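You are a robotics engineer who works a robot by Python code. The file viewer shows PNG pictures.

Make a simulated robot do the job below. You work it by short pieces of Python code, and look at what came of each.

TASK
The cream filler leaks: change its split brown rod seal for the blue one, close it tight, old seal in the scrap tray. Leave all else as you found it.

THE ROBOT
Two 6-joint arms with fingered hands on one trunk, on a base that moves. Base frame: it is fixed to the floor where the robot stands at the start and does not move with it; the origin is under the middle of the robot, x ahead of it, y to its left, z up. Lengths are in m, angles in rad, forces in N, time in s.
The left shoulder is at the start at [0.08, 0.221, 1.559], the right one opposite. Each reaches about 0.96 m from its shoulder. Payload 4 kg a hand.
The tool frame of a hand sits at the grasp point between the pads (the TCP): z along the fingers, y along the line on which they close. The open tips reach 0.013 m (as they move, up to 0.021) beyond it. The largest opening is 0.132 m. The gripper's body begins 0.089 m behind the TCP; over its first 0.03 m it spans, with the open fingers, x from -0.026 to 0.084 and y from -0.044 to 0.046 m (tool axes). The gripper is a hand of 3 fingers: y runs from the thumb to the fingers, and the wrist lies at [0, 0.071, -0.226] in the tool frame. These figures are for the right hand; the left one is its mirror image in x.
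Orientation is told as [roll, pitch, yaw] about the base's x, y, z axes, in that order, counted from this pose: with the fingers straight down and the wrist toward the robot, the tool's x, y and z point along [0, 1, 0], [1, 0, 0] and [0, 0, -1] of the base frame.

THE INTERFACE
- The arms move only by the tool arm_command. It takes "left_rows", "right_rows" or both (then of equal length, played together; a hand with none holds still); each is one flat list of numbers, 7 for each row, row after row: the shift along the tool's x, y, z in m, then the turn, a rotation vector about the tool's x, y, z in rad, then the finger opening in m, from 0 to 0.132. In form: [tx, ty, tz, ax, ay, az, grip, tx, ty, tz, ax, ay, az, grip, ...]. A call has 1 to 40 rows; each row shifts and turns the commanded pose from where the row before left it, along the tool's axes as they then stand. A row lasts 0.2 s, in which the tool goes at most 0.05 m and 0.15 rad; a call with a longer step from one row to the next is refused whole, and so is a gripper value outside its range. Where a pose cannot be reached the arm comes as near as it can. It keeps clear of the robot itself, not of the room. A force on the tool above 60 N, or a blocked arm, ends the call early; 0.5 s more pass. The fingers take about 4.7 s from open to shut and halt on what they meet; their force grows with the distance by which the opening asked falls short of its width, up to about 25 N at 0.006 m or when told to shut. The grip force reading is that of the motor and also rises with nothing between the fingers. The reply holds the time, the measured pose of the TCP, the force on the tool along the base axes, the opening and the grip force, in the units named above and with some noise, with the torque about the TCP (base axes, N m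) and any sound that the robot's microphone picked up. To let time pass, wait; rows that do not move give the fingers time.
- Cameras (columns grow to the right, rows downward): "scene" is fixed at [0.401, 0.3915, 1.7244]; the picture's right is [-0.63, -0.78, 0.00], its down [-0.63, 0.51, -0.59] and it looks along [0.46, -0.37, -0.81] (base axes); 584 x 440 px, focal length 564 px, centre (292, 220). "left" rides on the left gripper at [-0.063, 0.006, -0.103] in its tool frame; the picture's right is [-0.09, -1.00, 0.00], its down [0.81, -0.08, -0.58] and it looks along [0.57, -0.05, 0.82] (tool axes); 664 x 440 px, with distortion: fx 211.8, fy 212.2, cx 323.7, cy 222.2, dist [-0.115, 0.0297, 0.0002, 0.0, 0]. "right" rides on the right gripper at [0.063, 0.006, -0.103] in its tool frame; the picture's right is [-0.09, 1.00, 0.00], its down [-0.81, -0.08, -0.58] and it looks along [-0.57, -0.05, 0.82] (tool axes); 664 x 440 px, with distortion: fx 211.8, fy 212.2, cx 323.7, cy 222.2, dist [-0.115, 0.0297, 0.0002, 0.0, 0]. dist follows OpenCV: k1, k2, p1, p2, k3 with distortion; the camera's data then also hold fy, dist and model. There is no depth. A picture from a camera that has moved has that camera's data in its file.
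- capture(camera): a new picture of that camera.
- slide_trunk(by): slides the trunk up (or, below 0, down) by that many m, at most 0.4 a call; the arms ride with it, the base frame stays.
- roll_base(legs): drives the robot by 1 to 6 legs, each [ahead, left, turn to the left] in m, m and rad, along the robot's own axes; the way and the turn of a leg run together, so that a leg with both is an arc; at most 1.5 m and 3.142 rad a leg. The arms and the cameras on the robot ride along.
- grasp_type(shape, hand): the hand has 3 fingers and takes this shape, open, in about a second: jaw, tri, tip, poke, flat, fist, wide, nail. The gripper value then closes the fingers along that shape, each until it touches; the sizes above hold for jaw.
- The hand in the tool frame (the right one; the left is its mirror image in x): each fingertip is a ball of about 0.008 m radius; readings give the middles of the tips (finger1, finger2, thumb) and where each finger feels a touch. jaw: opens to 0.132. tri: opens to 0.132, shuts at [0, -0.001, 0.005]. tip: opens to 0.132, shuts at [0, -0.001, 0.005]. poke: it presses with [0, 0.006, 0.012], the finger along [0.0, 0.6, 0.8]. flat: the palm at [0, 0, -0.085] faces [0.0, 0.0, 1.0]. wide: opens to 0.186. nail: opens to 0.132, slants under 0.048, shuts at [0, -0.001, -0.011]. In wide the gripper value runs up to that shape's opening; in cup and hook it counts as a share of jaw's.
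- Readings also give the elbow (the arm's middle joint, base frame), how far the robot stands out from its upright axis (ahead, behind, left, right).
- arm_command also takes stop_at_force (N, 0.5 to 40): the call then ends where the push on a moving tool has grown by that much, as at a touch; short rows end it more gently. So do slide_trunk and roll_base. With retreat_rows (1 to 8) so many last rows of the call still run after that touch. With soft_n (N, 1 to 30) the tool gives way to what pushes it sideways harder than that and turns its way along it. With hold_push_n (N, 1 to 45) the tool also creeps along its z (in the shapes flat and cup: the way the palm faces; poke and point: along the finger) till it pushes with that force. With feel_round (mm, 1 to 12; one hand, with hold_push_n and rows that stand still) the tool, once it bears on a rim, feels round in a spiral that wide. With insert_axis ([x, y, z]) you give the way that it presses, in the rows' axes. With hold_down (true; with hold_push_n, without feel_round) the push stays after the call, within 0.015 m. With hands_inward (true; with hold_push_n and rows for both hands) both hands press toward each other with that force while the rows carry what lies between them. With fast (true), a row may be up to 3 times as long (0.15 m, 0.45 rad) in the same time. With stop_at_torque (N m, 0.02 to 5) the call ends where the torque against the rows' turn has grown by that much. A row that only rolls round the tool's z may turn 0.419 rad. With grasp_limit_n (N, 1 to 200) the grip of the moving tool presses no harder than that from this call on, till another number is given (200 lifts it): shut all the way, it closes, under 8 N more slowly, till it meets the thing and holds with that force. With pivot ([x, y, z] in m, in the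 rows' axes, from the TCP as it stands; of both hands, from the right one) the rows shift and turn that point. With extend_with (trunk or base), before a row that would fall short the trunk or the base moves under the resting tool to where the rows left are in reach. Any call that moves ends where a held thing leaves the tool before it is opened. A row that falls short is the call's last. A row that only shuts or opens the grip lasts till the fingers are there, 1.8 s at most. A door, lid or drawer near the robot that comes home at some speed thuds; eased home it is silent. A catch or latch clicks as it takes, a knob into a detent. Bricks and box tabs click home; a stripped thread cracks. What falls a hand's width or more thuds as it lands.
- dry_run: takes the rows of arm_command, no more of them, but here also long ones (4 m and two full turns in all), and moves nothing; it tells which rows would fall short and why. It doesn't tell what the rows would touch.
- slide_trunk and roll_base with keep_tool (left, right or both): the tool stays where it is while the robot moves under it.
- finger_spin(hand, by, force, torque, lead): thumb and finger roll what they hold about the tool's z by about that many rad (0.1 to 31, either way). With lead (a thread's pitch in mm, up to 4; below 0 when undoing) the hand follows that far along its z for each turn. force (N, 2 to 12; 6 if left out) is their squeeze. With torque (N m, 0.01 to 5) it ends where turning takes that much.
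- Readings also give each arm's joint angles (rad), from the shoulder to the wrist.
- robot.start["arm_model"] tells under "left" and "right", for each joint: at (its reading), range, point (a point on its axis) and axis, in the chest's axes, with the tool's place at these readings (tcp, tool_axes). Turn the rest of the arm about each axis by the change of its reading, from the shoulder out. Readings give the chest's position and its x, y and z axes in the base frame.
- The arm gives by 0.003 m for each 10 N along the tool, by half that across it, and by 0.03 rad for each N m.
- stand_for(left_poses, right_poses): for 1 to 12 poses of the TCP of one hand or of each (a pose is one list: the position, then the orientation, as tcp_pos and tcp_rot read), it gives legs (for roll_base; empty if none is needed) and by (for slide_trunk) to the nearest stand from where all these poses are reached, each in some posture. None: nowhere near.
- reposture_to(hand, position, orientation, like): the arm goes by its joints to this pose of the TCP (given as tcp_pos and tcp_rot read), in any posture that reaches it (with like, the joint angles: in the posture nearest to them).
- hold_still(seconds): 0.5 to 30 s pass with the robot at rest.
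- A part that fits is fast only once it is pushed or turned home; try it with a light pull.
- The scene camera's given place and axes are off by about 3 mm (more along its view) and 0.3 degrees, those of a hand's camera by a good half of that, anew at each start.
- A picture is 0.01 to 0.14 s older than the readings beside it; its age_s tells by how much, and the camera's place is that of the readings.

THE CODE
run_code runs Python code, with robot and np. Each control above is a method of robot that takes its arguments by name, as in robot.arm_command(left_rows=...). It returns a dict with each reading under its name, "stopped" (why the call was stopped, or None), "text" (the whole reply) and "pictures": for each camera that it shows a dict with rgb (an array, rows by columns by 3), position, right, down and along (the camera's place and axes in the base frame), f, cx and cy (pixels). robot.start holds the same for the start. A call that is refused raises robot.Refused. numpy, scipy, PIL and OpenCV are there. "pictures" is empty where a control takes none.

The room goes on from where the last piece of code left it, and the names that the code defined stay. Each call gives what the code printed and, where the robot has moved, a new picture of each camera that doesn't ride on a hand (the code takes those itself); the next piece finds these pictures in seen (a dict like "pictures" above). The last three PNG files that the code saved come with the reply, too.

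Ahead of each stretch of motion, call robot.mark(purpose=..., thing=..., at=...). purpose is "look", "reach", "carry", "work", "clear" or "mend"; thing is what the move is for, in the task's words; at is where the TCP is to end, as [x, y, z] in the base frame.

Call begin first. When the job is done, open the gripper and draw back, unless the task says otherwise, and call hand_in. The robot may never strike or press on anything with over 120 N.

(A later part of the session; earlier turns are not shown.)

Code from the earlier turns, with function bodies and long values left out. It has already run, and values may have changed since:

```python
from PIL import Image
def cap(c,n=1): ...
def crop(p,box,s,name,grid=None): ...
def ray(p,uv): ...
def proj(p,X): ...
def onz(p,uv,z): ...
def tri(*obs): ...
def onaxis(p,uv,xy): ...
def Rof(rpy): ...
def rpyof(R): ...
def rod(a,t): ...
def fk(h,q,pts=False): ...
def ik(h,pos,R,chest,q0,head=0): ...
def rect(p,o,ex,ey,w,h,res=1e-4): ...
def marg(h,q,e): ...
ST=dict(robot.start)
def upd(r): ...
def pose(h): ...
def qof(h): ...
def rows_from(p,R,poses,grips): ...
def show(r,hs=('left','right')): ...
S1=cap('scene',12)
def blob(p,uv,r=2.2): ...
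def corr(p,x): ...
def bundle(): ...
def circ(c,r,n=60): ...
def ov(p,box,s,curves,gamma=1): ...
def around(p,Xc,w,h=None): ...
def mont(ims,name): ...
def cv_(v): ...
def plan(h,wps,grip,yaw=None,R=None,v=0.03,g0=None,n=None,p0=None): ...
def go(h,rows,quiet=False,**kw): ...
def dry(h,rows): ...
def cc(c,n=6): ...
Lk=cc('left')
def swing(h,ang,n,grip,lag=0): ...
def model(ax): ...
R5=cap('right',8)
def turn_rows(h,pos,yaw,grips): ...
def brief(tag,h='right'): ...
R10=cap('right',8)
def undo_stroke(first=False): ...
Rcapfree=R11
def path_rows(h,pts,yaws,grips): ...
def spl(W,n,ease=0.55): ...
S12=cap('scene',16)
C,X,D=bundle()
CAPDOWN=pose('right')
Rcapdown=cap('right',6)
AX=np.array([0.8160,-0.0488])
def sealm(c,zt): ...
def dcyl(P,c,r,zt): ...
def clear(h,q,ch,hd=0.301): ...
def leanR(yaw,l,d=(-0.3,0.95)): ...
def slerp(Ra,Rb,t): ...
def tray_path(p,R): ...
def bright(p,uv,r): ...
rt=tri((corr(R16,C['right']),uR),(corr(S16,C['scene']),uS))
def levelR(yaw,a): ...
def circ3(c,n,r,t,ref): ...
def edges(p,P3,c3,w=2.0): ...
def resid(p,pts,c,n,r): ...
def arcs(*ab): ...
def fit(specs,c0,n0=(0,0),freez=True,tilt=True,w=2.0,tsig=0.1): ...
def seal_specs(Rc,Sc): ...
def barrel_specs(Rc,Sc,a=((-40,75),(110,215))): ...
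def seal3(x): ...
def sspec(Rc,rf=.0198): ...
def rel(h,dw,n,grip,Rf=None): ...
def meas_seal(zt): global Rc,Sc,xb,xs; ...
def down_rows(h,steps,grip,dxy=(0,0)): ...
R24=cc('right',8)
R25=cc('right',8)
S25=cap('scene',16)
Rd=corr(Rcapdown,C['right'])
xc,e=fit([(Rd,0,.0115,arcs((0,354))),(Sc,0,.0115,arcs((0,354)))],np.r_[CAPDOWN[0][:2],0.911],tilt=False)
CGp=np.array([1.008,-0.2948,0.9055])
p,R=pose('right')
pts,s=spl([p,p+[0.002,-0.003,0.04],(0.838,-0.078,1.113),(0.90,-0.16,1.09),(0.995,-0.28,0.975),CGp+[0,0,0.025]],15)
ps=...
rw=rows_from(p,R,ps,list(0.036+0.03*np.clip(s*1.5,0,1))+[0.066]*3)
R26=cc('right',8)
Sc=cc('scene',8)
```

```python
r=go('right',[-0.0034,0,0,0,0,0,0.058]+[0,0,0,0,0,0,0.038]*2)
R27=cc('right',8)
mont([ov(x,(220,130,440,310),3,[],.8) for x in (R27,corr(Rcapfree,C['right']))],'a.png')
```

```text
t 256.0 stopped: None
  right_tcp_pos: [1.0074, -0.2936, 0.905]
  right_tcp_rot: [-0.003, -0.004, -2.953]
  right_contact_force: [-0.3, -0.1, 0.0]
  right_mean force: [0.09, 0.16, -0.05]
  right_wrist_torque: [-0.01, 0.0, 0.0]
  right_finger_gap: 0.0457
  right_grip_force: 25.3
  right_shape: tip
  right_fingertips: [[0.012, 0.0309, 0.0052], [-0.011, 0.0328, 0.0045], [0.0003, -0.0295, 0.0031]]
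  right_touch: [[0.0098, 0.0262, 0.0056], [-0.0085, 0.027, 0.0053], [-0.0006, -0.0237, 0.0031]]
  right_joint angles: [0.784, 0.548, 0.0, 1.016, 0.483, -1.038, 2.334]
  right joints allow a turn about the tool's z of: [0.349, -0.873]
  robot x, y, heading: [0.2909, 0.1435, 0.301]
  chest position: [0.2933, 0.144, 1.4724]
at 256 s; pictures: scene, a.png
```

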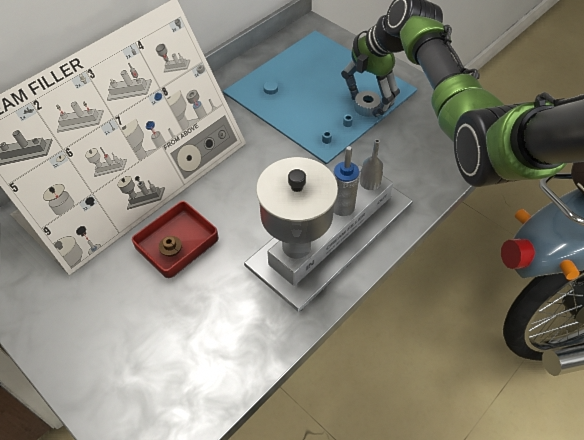

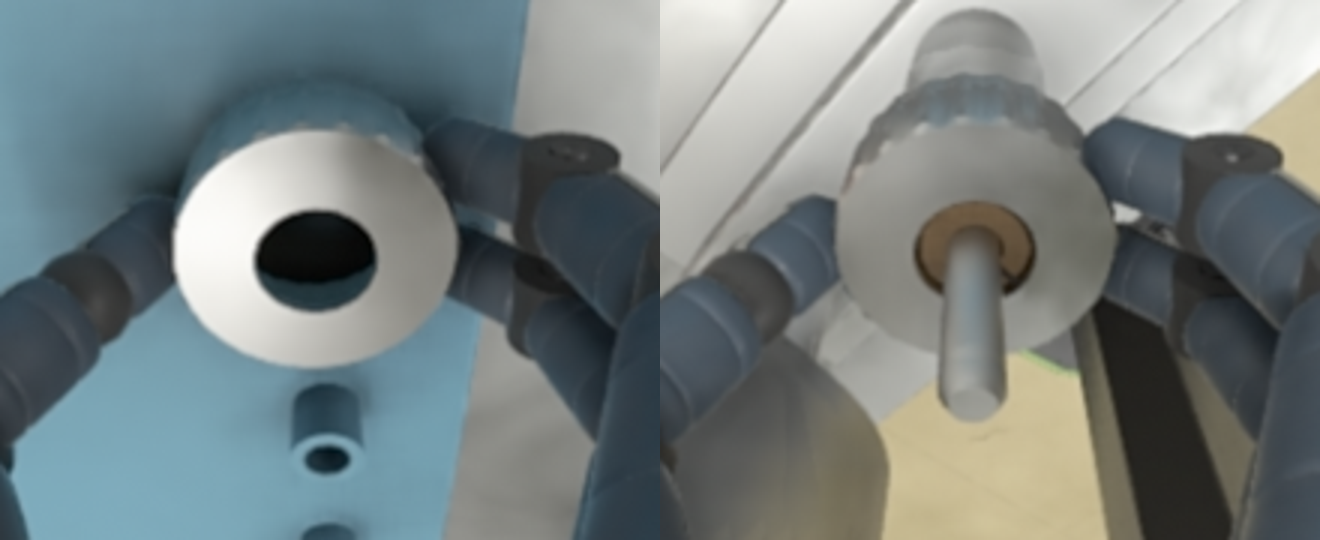

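```python
CT=np.array([0.8163,-0.0478])
robot.mark(purpose='carry',thing="screw cap over the rod seal",at=[*CT.tolist(),1.037])
p,R=pose('right')
pts,s=spl([p,p+[-0.002,0.003,0.04],(0.975,-0.255,1.02),(0.89,-0.145,1.108),(0.835,-0.07,1.12),(*CT,1.11)],15)
pts+=[(*CT,z) for z in (1.096,1.08,1.066,1.058)]
rw=path_rows('right',pts,list(-2.95+0.5*s)+[-2.35,-2.26,-2.19,-2.17],0.038)
if dry('right',rw): go('right',rw,quiet=True);brief('over')
def cap3(x):
    n=np.array([x[3],x[4],1.]);n/=np.linalg.norm(n);t=np.linspace(0,2*np.pi,60)
    return [circ3(x[:3]+n*dz,n,r,t,np.array([1.,0,0])) for dz,r in [(0,.011),(0,.0255),(-.024,.026)]]
R28=cc('right',10);Sc=cc('scene',12);p,R=pose('right')
xc,e=fit([(R28,0,.011,arcs((-40,50),(130,220))),(Sc,0,.0255,arcs((90,200),(230,300)))],p+R@[0,0.001,-0.007],tilt=False,w=3);print(xc,e)
mont([ov(R28,(240,110,410,270),5,cap3(xc)+[circ(rt[0],.0037)],.8),ov(Sc,around(Sc,(*AX,1.055),56,66),12,cap3(xc),.7)],'a.png')
```

```text
every row is in reach
over t 260.9 pos [0.8156, -0.0489, 1.0588] rot [-0.001, 0.002, -2.171] F [-0.7, 0.4, -1.6] T [-0.02, 0.0, 0.0] gap 0.0456 25.2 stop None []
[ 0.8151 -0.0485  1.0616 -0.      0.    ] 0.6790856878913842
at 261 s; pictures: scene, a.png
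```

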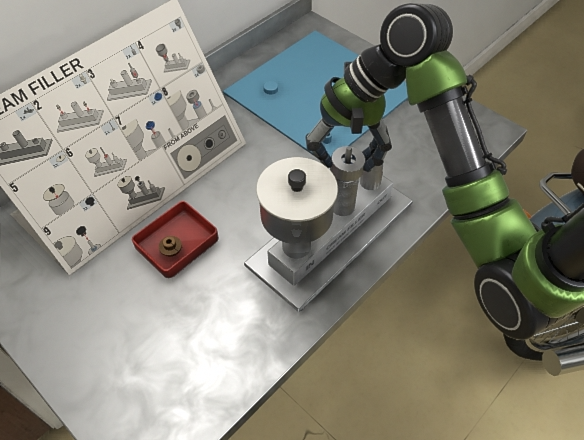

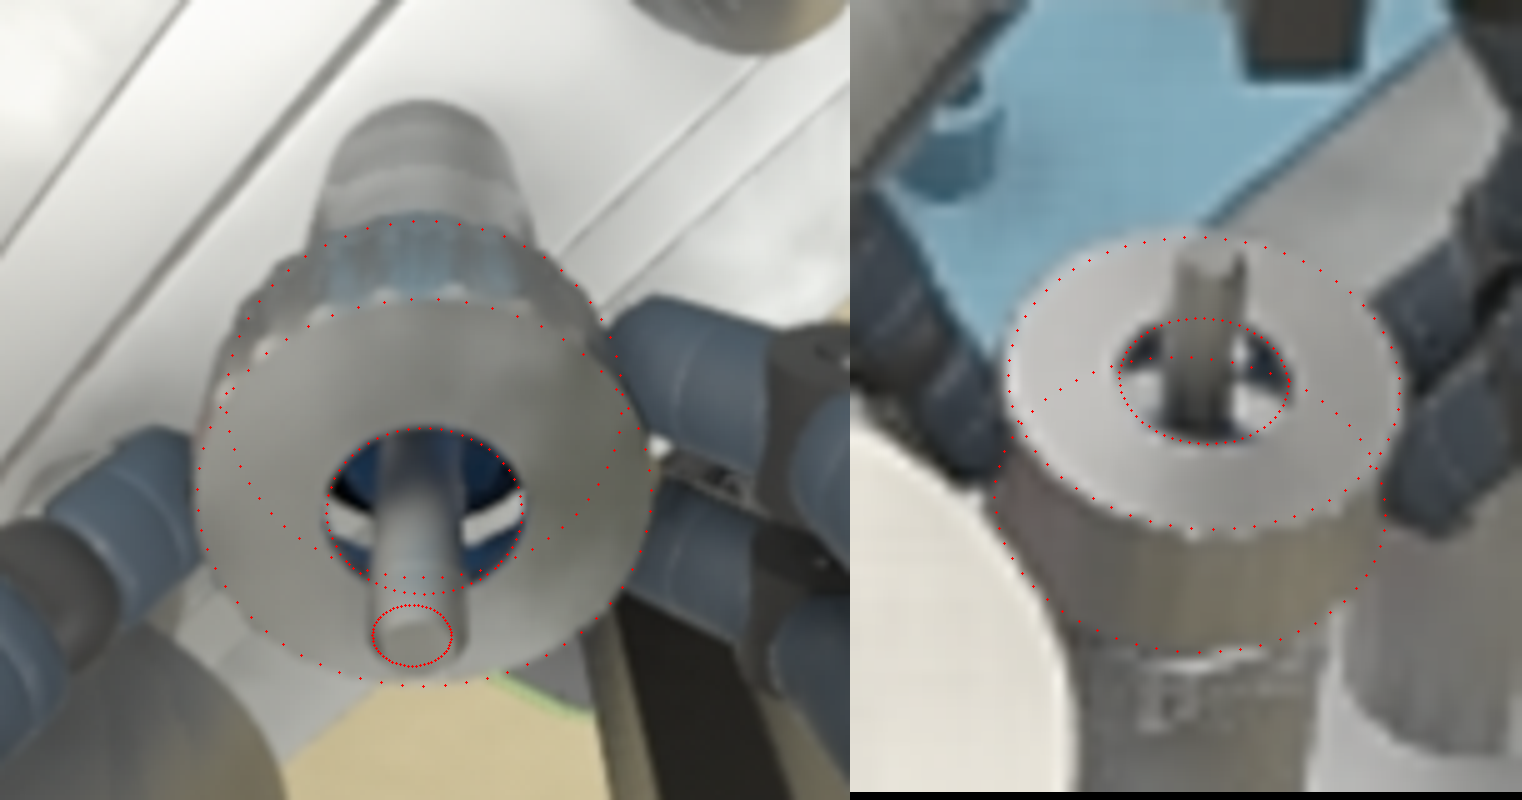

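```python
r=go('right',down_rows('right',[0.003],0.038,(0.0008,0.0004))+down_rows('right',[0.003]*4+[0.002]*6,0.038),stop_at_force=5,quiet=True);brief('seat')
R29=cc('right',10);Sc=cc('scene',12);p,R=pose('right')
mont([ov(x,(220,130,440,310),3,[],.8) for x in (R29,corr(R10,C['right']))],'a.png')
```

```text
seat t 263.2 pos [0.8146, -0.0478, 1.04] rot [-0.002, -0.009, -2.174] F [-4.2, -0.3, 0.3] T [-0.24, 0.19, 0.03] gap 0.0457 24.8 stop stopped in row 9 (right hand): the force on the tool changed by as much as was asked; the commanded pose now lies on the row's line, as far along as the tool got []
at 263 s; pictures: scene, a.png
```

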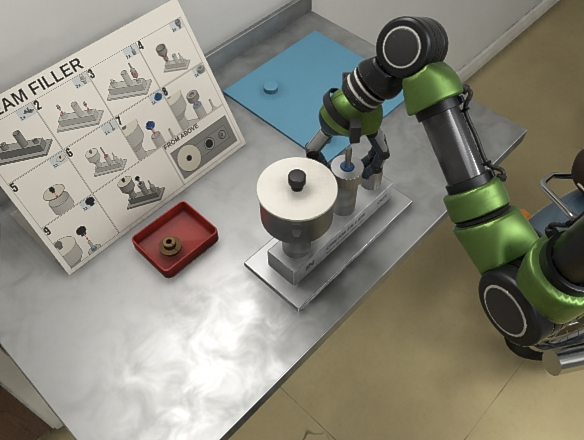

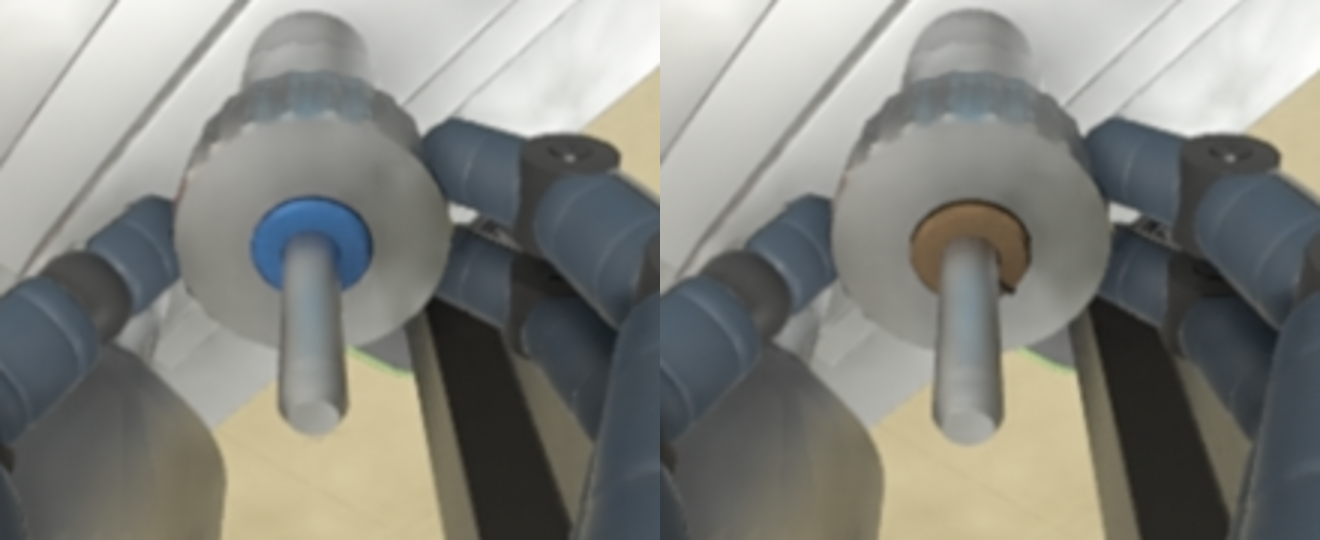

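```python
robot.mark(purpose='work',thing="screw cap over the rod seal",at=[0.8163,-0.0488,1.031])
d=pose('right')[1].T@np.array([-0.0004,0,0])
r=go('right',[d[0],d[1],0.0015,0,0,0.15,0.038]+[0,0,0.0003,0,0,0.2,0.038]*3+[0,0,0,0,0,0,0.038]*2,stop_at_torque=0.5,quiet=True);brief('cw')
R30=cc('right',10);Sc=cc('scene',12)
mont([ov(R30,(220,130,440,310),4,[],.8),ov(Sc,around(Sc,(*AX,1.045),56,60),12,cap3(np.r_[AX,1.043,0,0]),.7)],'a.png')
```

```text
cw t 264.7 pos [0.8154, -0.0494, 1.0396] rot [0.006, -0.006, -2.917] F [-3.1, -2.5, 3.9] T [-0.06, 0.32, 0.01] gap 0.0458 24.8 stop None ['right_mean force: [-2.67, -3.4, 4.59]']
at 265 s; pictures: scene, a.png
```

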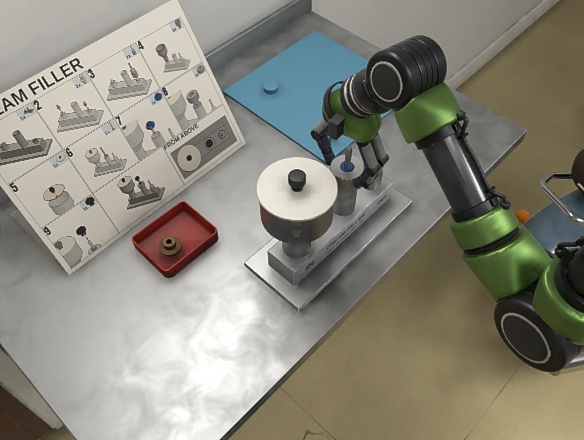

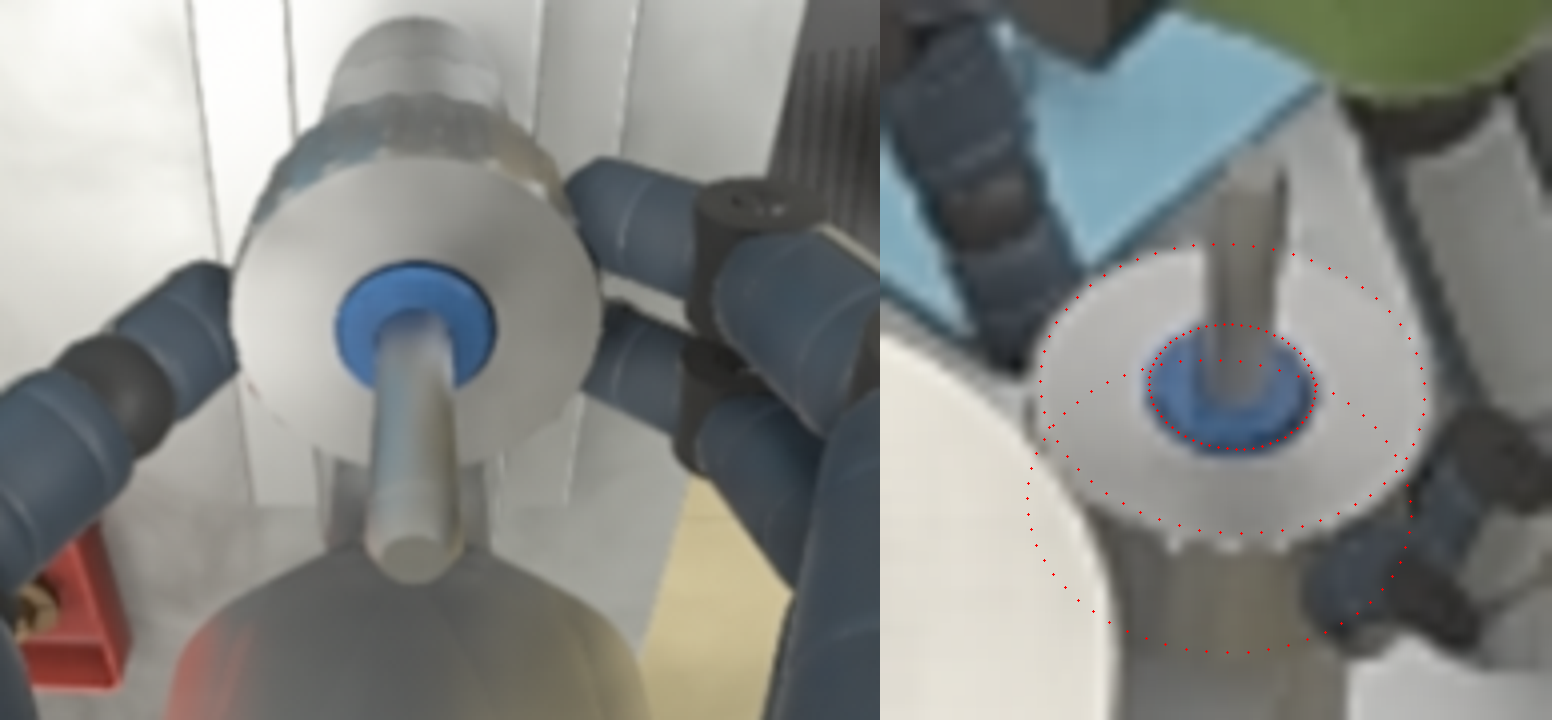

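```python
ON=0.75
def do_stroke(dxy=(0,0),tq=0.6):
    global ON
    p,R=pose('right');d=R.T@np.array([dxy[0],dxy[1],0])
    rw=[d[0],d[1],0,0,0,0,0.058] if any(dxy) else []
    rw+=[0,0,0,0,0,0,0.058]+[0,0,-0.0002,0,0,-0.25,0.058]*3+[0,0,0,0,0,0,0.038]+[0,0,0.0003,0,0,0.25,0.038]*3
    r=go('right',rw,quiet=True,stop_at_torque=tq);brief(' cw');ON+=0.75
    return bool(r['stopped']) or abs(ST['right_wrist_torque'][2])>0.2
for i in range(6):
    if do_stroke((-0.0004,-0.0005) if i==0 else (0,0)):break
print(ON)
R31=cc('right',10);Sc=cc('scene',12)
mont([ov(R31,(220,130,440,310),4,[],.8),ov(Sc,around(Sc,(*AX,1.045),56,60),12,cap3(np.r_[AX,1.043,0,0]),.7)],'a.png')
```

```text
cw t 269.8 pos [0.8167, -0.0492, 1.0362] rot [0.0, 0.001, -2.922] F [1.9, -1.3, 0.7] T [-0.04, 0.14, 0.09] gap 0.0448 25.0 stop None []
 cw t 274.0 pos [0.815, -0.0487, 1.0362] rot [0.0, 0.001, -2.922] F [0.6, -1.6, 1.8] T [0.02, 0.04, 0.03] gap 0.0452 25.1 stop None []
 cw t 278.1 pos [0.8156, -0.0495, 1.0364] rot [0.007, 0.004, -2.922] F [-0.6, -6.0, 0.9] T [-0.06, 0.17, 0.02] gap 0.0454 24.9 stop None []
 cw t 282.4 pos [0.8171, -0.0492, 1.036] rot [0.007, 0.004, -2.92] F [2.4, -3.5, 1.6] T [-0.03, 0.13, 0.07] gap 0.046 25.1 stop None []
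 cw t 286.7 pos [0.8162, -0.0493, 1.0354] rot [0.003, 0.004, -2.919] F [1.3, -3.8, 0.4] T [-0.05, 0.12, 0.04] gap 0.0453 25.4 stop None []
 cw t 290.8 pos [0.8158, -0.049, 1.0357] rot [0.004, 0.004, -2.921] F [-0.2, -4.6, 2.0] T [-0.07, 0.15, 0.06] gap 0.0451 25.4 stop None []
5.25
at 291 s; pictures: scene, a.png
```

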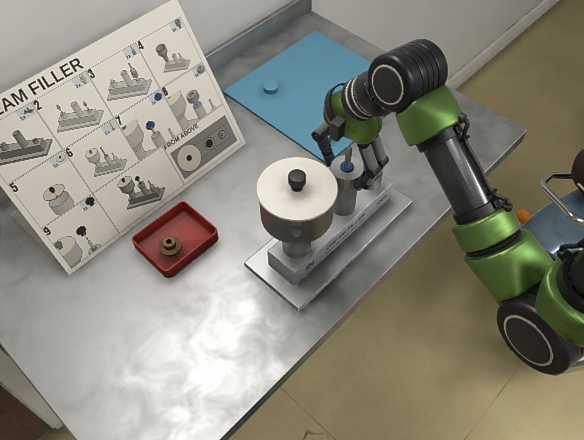

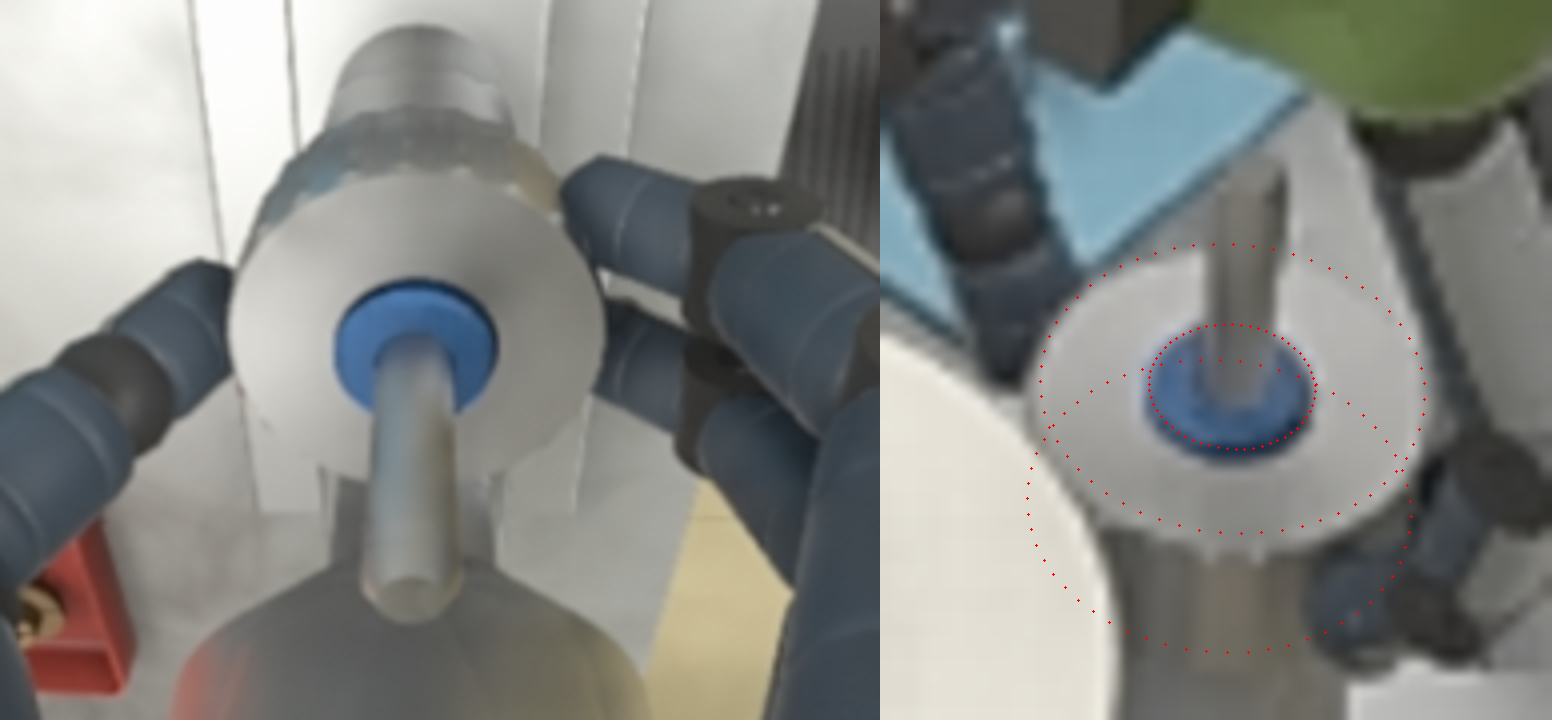

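```python
for i in range(16):
    if do_stroke():break
print(ON)
R32=cc('right',10);Sc=cc('scene',12)
mont([ov(R32,(220,130,440,310),4,[],.8),ov(Sc,around(Sc,(*AX,1.045),56,60),12,cap3(np.r_[AX,1.035,0,0]),.7)],'a.png')
```

```text
cw t 295.1 pos [0.8155, -0.0502, 1.0343] rot [-0.002, 0.001, -2.923] F [-0.2, -4.5, 0.6] T [-0.11, 0.11, 0.06] gap 0.0463 25.0 stop None []
 cw t 299.5 pos [0.8156, -0.0489, 1.0345] rot [0.005, -0.001, -2.915] F [0.3, -4.3, -0.5] T [-0.02, 0.11, 0.07] gap 0.0456 24.9 stop None []
 cw t 303.8 pos [0.8166, -0.0492, 1.033] rot [0.006, 0.004, -2.92] F [1.1, -4.5, 0.1] T [-0.07, 0.17, 0.07] gap 0.0457 25.7 stop None []
 cw t 308.9 pos [0.8165, -0.0495, 1.0332] rot [0.002, -0.001, -2.922] F [-1.7, -5.9, -0.2] T [-0.06, 0.15, 0.02] gap 0.0456 24.9 stop None []
 cw t 313.2 pos [0.8154, -0.051, 1.033] rot [0.005, 0.006, -2.918] F [0.1, -4.1, -0.9] T [-0.07, 0.12, 0.03] gap 0.0448 24.6 stop None []
 cw t 317.1 pos [0.8165, -0.0499, 1.0335] rot [0.004, 0.001, -2.918] F [2.0, -3.0, -0.2] T [-0.03, 0.16, 0.03] gap 0.045 25.0 stop None []
 cw t 321.0 pos [0.8164, -0.0493, 1.0334] rot [0.001, 0.002, -2.922] F [-1.1, -3.2, 1.6] T [-0.04, 0.09, 0.0] gap 0.0453 24.8 stop None []
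 cw t 324.9 pos [0.8153, -0.0494, 1.0323] rot [0.002, 0.003, -2.917] F [-2.0, -3.9, 2.4] T [-0.04, 0.14, 0.03] gap 0.0453 24.9 stop None []
 cw t 329.9 pos [0.8161, -0.0509, 1.032] rot [0.002, 0.003, -2.917] F [2.5, -4.4, -0.2] T [-0.05, 0.15, 0.01] gap 0.0452 25.2 stop None []
 cw t 335.0 pos [0.8161, -0.0506, 1.0318] rot [0.002, -0.002, -2.92] F [-0.2, -3.6, -0.2] T [-0.02, 0.09, 0.05] gap 0.0468 24.6 stop None []
 cw t 339.1 pos [0.8163, -0.0483, 1.0325] rot [0.004, 0.004, -2.922] F [2.5, -3.2, 1.9] T [-0.03, 0.11, 0.02] gap 0.046 25.1 stop None []
 cw t 343.7 pos [0.8159, -0.0495, 1.031] rot [0.003, 0.001, -2.918] F [3.3, -3.7, -0.3] T [-0.01, 0.07, 0.07] gap 0.0472 24.6 stop None []
 cw t 347.8 pos [0.816, -0.0497, 1.0308] rot [0.004, 0.001, -2.922] F [2.2, -1.7, 1.2] T [0.0, 0.04, 0.04] gap 0.0463 25.0 stop None []
 cw t 352.6 pos [0.8162, -0.05, 1.0299] rot [0.001, 0.001, -2.918] F [-0.7, -3.2, -0.9] T [-0.08, 0.09, 0.04] gap 0.0458 25.1 stop None []
 cw t 356.7 pos [0.8162, -0.0502, 1.0306] rot [0.004, 0.003, -2.918] F [-0.3, -4.2, 1.4] T [-0.06, 0.16, 0.04] gap 0.0454 24.9 stop None []
 cw t 361.4 pos [0.816, -0.0483, 1.0303] rot [0.001, 0.002, -2.921] F [1.5, -2.8, 1.6] T [-0.02, 0.1, 0.03] gap 0.0455 25.1 stop None []
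17.25
at 361 s; pictures: scene, a.png
```

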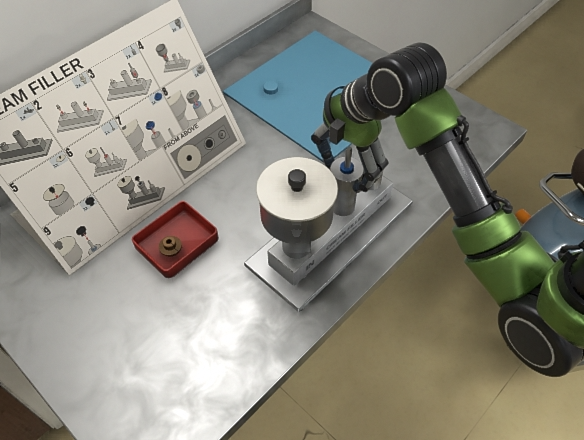

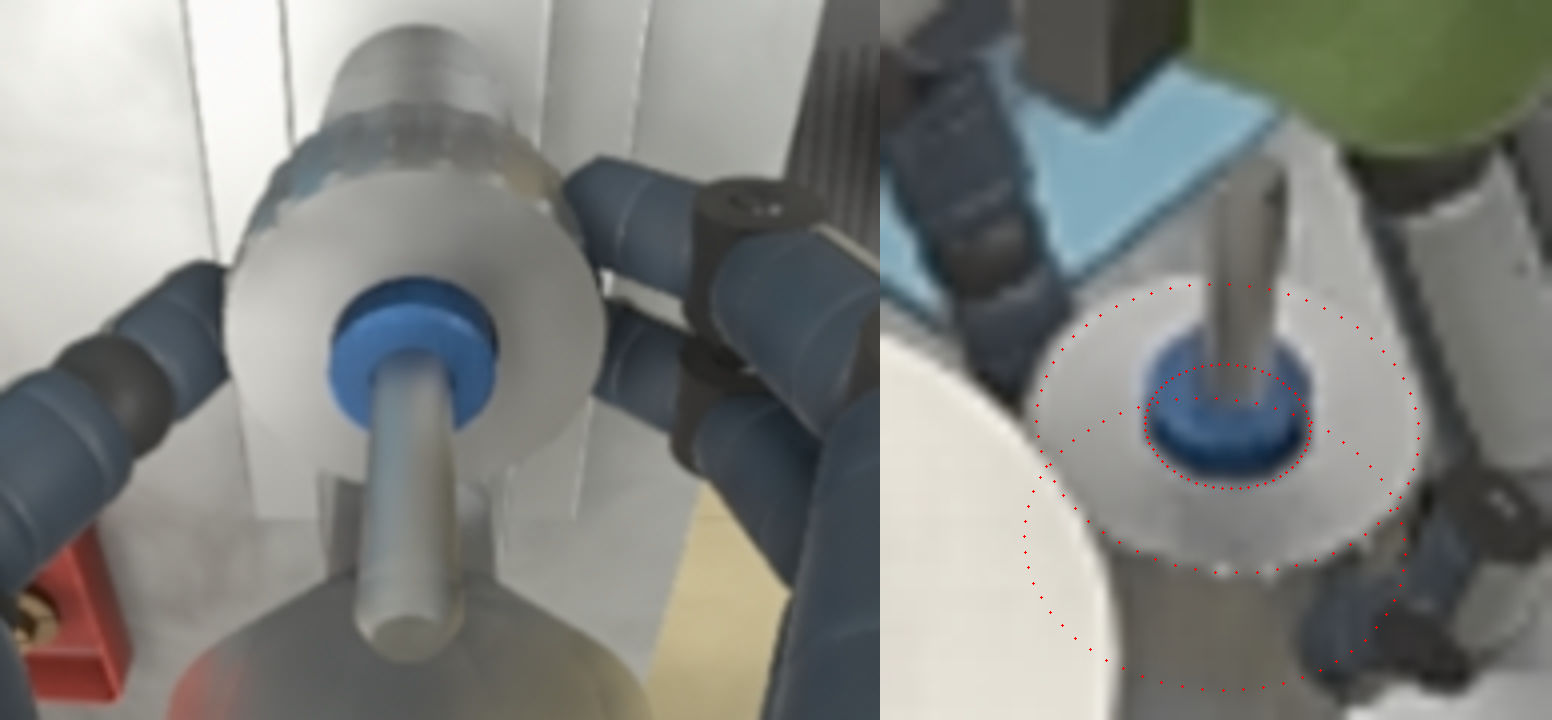

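```python
def last_stroke(tq):
    global ON
    go('right',[0,0,0,0,0,0,0.058]+[0,0,-0.0002,0,0,-0.25,0.058]*3+[0,0,0,0,0,0,0.038],quiet=True);y0=ST['right_tcp_rot'][2]
    r=go('right',[0,0,0.00012,0,0,0.75/7,0.038]*7,quiet=True,stop_at_torque=tq);brief(' cw');ON+=y0-ST['right_tcp_rot'][2]
    return bool(r['stopped']) or abs(ST['right_wrist_torque'][2])>0.2
for i in range(4):
    if last_stroke(0.6):break
print(ON)
R33=cap('right',10);Sc=cc('scene',12)
mont([ov(corr(R33,C['right']),(220,130,440,310),4,[],.8),ov(Sc,around(Sc,(*AX,1.045),56,60),12,cap3(np.r_[AX,1.035,0,0]),.7)],'a.png')
mont([ov(corr(p,C['right']),(312,150,336,225),12,[],.8) for p in (R5,R33)],'b.png')
```

```text
cw t 366.6 pos [0.8173, -0.0483, 1.029] rot [0.003, -0.003, -2.919] F [3.7, -3.3, 0.0] T [-0.04, 0.03, 0.03] gap 0.0452 25.0 stop None []
 cw t 372.9 pos [0.8152, -0.0506, 1.0309] rot [0.0, -0.002, -2.925] F [-0.3, -4.4, -1.2] T [-0.04, 0.11, 0.05] gap 0.0454 24.6 stop None []
 cw t 379.0 pos [0.8155, -0.049, 1.0293] rot [0.0, 0.0, -2.9] F [-0.9, -3.0, -0.5] T [-0.08, 0.13, 0.59] gap 0.0452 24.9 stop None []
19.482
at 379 s; pictures: scene, a.png, b.png
```

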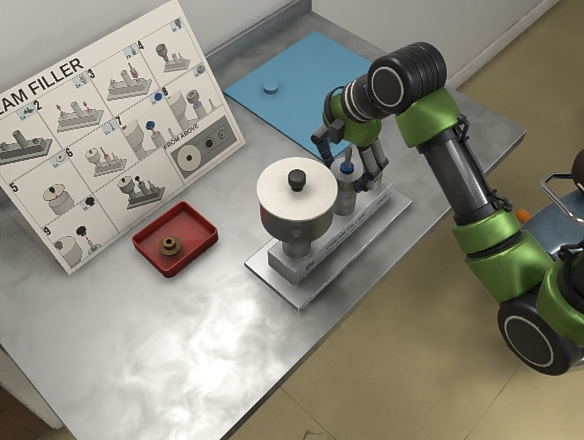

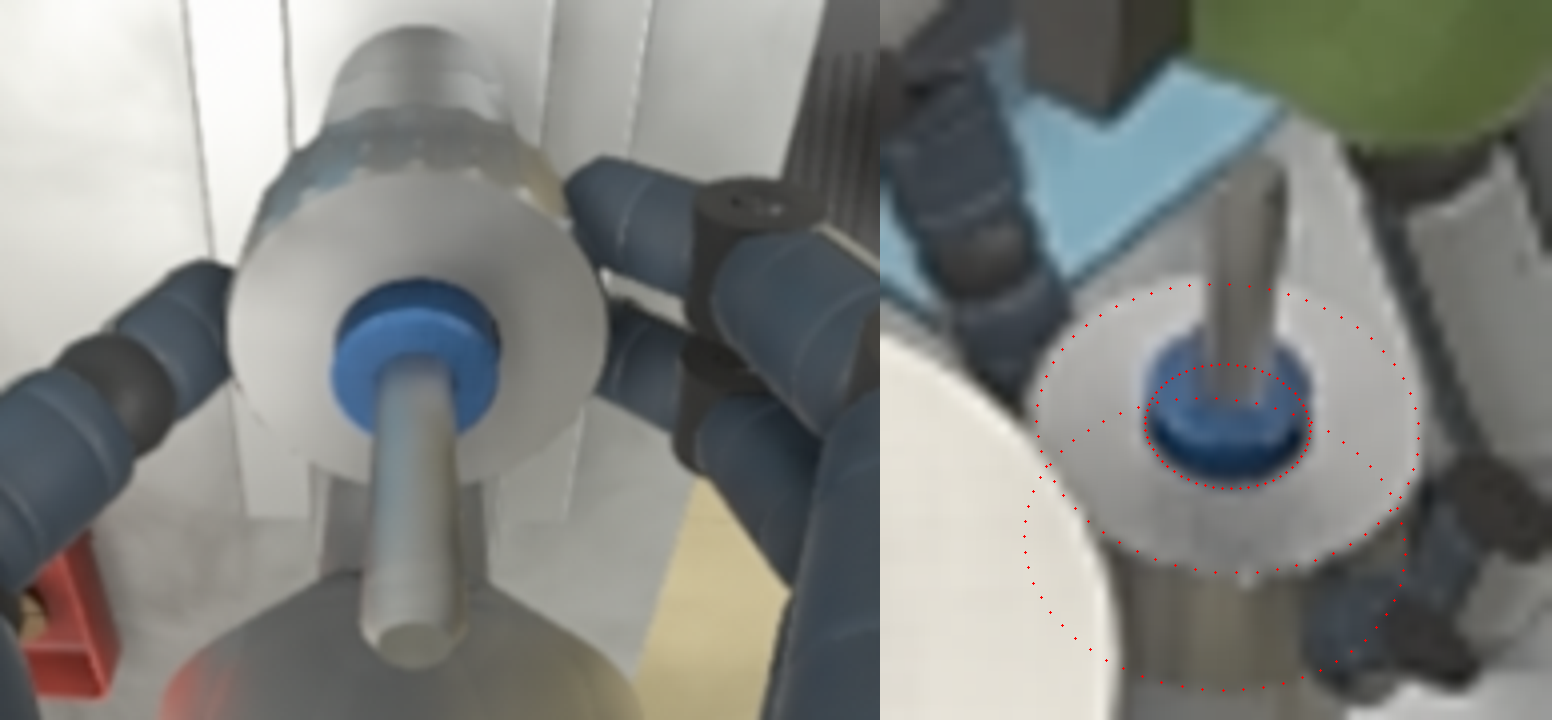

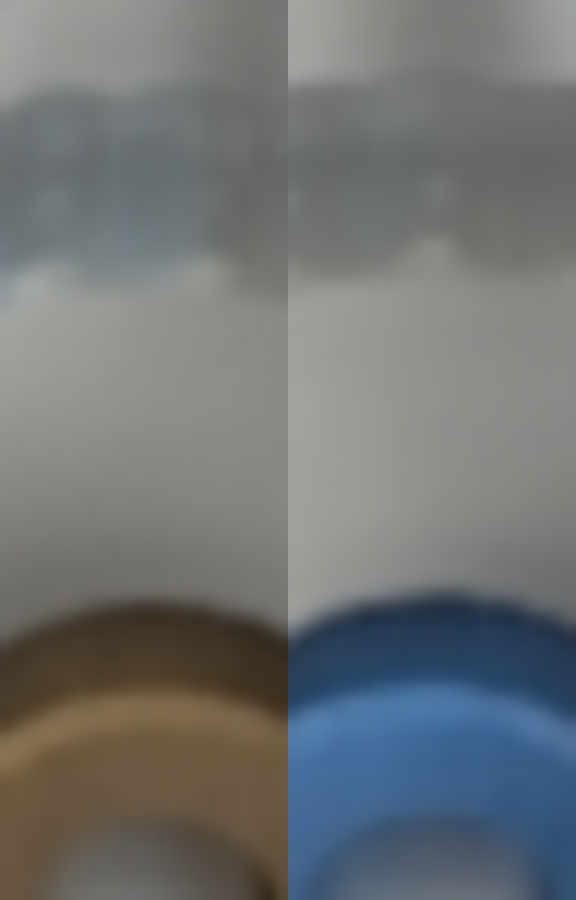

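```python
for i in range(3):
    r=go('right',[0,0,0,0,0,0.02,0.038],quiet=True,stop_at_torque=0.4);brief(' snug')
    if r['stopped'] or ST['right_wrist_torque'][2]>0.8:break
R34=cap('right',10);S34=cap('scene',12)
mont([ov(corr(p,C['right']),(280,150,370,200),8,[],.8) for p in (R33,R34)],'b.png')
d=S34['f32']-S1['f32']*(S34['f32'][300:380,60:160].mean()/S1['f32'][300:380,60:160].mean())
mont([Image.fromarray(a).crop((235,130,425,320)).resize((760,760),Image.BICUBIC) for a in [S34['rgb'],np.clip(128+3*d,0,255).astype(np.uint8)]],'a.png')
```

```text
snug t 379.6 pos [0.8156, -0.049, 1.0293] rot [0.001, -0.003, -2.919] F [-0.5, -4.1, 0.4] T [-0.07, 0.07, 0.65] gap 0.0452 25.5 stop None []
 snug t 380.4 pos [0.8154, -0.049, 1.0293] rot [0.005, -0.002, -2.947] F [1.0, -5.1, 0.1] T [-0.07, 0.07, 0.74] gap 0.0451 25.0 stop None []
 snug t 381.0 pos [0.8155, -0.0491, 1.0293] rot [0.004, 0.002, -2.961] F [0.3, -4.2, 1.0] T [-0.04, 0.09, 0.72] gap 0.0451 24.7 stop None []
at 381 s; pictures: scene, b.png, a.png
```

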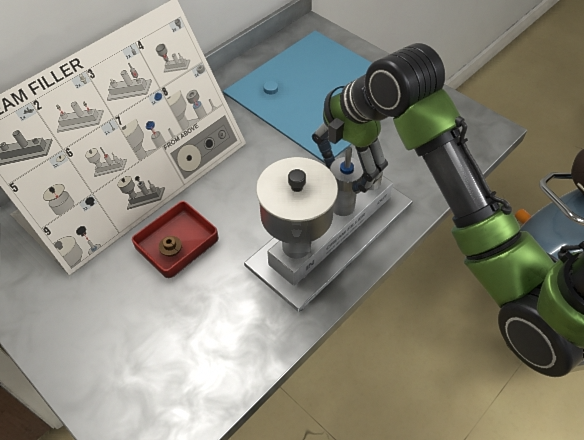

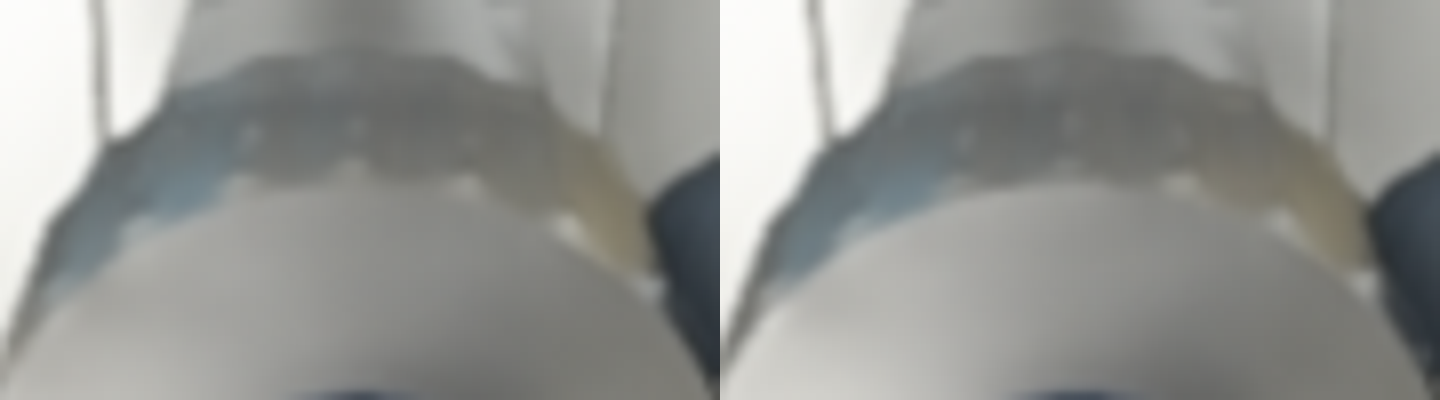

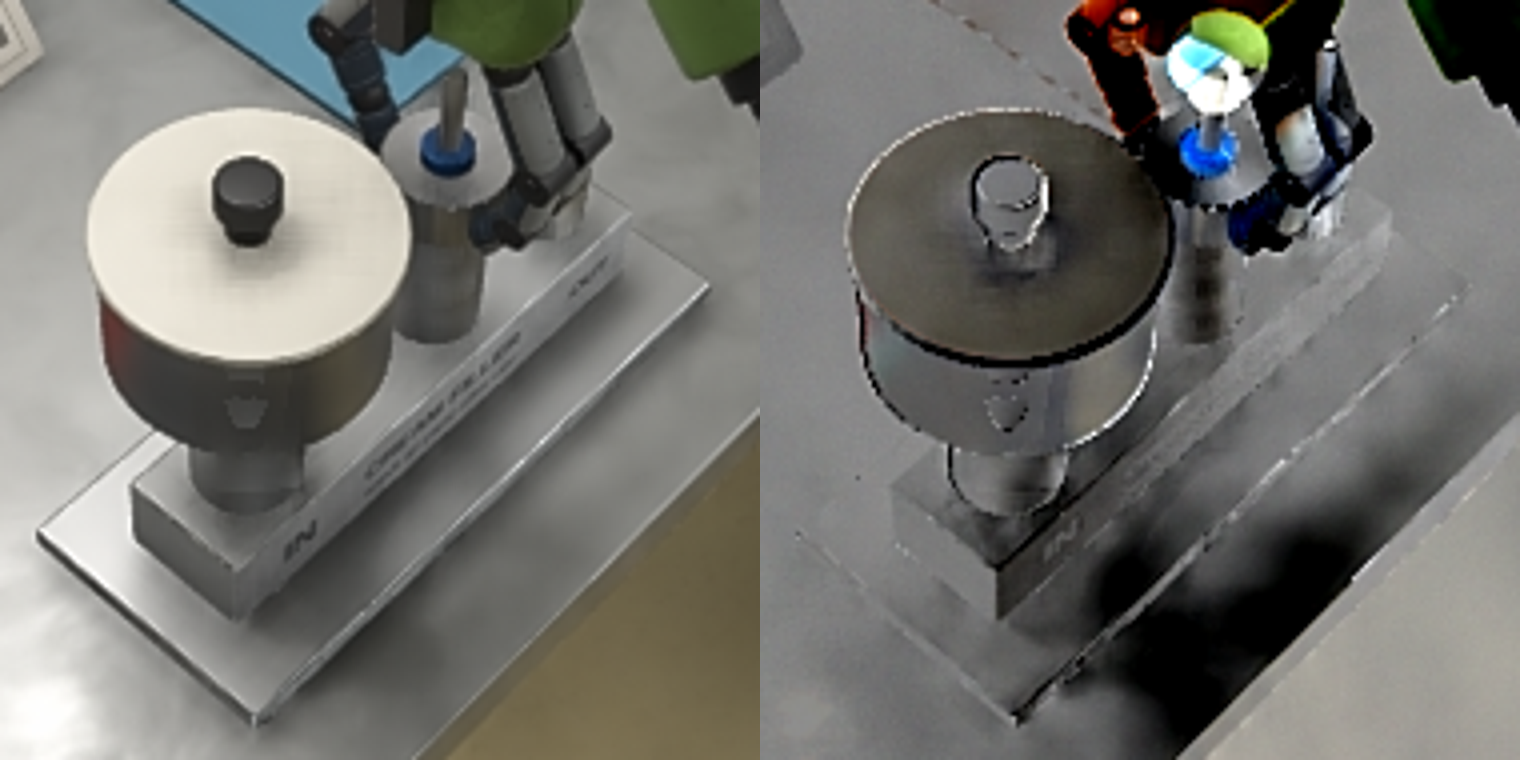

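```python
robot.mark(purpose='clear',thing="screw cap over the rod seal",at=[0.80,-0.27,1.12])
go('right',[0,0,0,0,0,0,0.062],quiet=True);brief('open')
p,R=pose('right')
pts,s=spl([p,p+[0,-0.001,0.05],(0.813,-0.085,1.112),(0.80,-0.27,1.12)],11)
rr=path_rows('right',pts,list(-2.93-0.27*np.clip((s-0.35)/0.65,0,1)+0.06*np.sin(np.pi*np.clip(s/0.6,0,1))),0.062)
pl,Rl=pose('left');KT=np.array([0.8164,-0.0482,1.118])
ptl,sl=spl([pl,(0.82,0.3,1.183),(0.817,0.03,1.178),(KT[0],KT[1]+0.012,1.158),KT],22)
lr=path_rows('left',ptl,list(-1.8-1.0*np.clip(sl*1.08,0,1)),0.0)
rr+=[0,0,0,0,0,0,0.062]*11
t=robot.dry_run(left_rows=lr,right_rows=rr)['text'];print(t)
if 'every row is in reach' in t:
    robot.mark(purpose='carry',thing="knob on the cream filler's rod",at=[0.8164,-0.0482,1.094])
    r=upd(robot.arm_command(left_rows=lr,right_rows=rr));show(r)
    L35=cc('left',10);R35=cc('right',10);S35=cc('scene',16)
    def knobm(ax,dz): return [circ((*ax,z+dz),r) for z,r in [(1.098,.0183),(1.087,.0183),(1.072,.01)]]
    dz=pose('left')[0][2]-1.094;M=knobm(AX,dz)+[circ((*AX,1.036),.026),circ((*AX,1.042),.0105),circ(rt[0],.0037)]
    mont([ov(S35,around(S35,(*AX,1.08),56,76),11,M,.7),ov(R35,around(R35,(*AX,1.08),66,92),9,M,.7)],'a.png')
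    mont([ov(x,(250,110,400,260),5,[],.7) for x in (L35,Lk)],'b.png')
```

```text
open t 383.1 pos [0.815, -0.0489, 1.0297] rot [0.004, -0.004, -2.946] F [-0.1, -0.4, 0.1] T [0.01, -0.02, 0.0] gap 0.0613 0.0 stop None ['right_mean force: [0.11, -0.9, -0.3]']
every row is in reach
left fingertips at the last pose, as now bent (base frame): [[0.791, -0.044, 1.113], [0.8, -0.067, 1.113], [0.838, -0.04, 1.115]]
right fingertips at the last pose, as now bent (base frame): [[0.752, -0.277, 1.113], [0.755, -0.253, 1.114], [0.832, -0.272, 1.115]]
t 388.9 stopped: None
  left_tcp_pos: [0.8181, -0.0486, 1.1165]
  left_tcp_rot: [0.002, 0.001, -2.797]
  left_contact_force: [0.2, -0.7, -0.6]
  left_wrist_torque: [0.0, 0.01, 0.03]
  left_finger_gap: 0.0319
  left_grip_force: 24.9
  left_shape: jaw
  left_fingertips: [[-0.0117, 0.0225, 0.0054], [0.0115, 0.0222, 0.0049], [-0.001, -0.0234, 0.0025]]
  left_touch: [[-0.0103, 0.0183, 0.0032], [0.0087, 0.0186, 0.0026], [-0.0001, -0.0178, 0.0036]]
  left_joint angles: [-1.087, 0.831, 0.0, 1.131, -0.623, -1.606, -2.149]
  right_tcp_pos: [0.7917, -0.2682, 1.1195]
  right_tcp_rot: [-0.007, 0.004, 3.047]
  right_contact_force: [0.0, 0.2, 0.4]
  right_wrist_torque: [-0.02, 0.0, 0.0]
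  right_finger_gap: 0.0616
  right_grip_force: 0.0
  right_shape: tip
  right_fingertips: [[0.0125, 0.0389, 0.0054], [-0.0115, 0.0381, 0.0051], [-0.0006, -0.0408, 0.0039]]
  right_joint angles: [0.948, 0.187, 0.0, 2.239, 0.36, -1.787, 2.786]
  left joints allow a turn about the tool's z of: [0.873, -1.047]
  right joints allow a turn about the tool's z of: [0.175, -0.524]
  robot x, y, heading: [0.2908, 0.1435, 0.301]
  chest position: [0.2916, 0.1411, 1.4731]
at 389 s; pictures: scene, a.png, b.png
```

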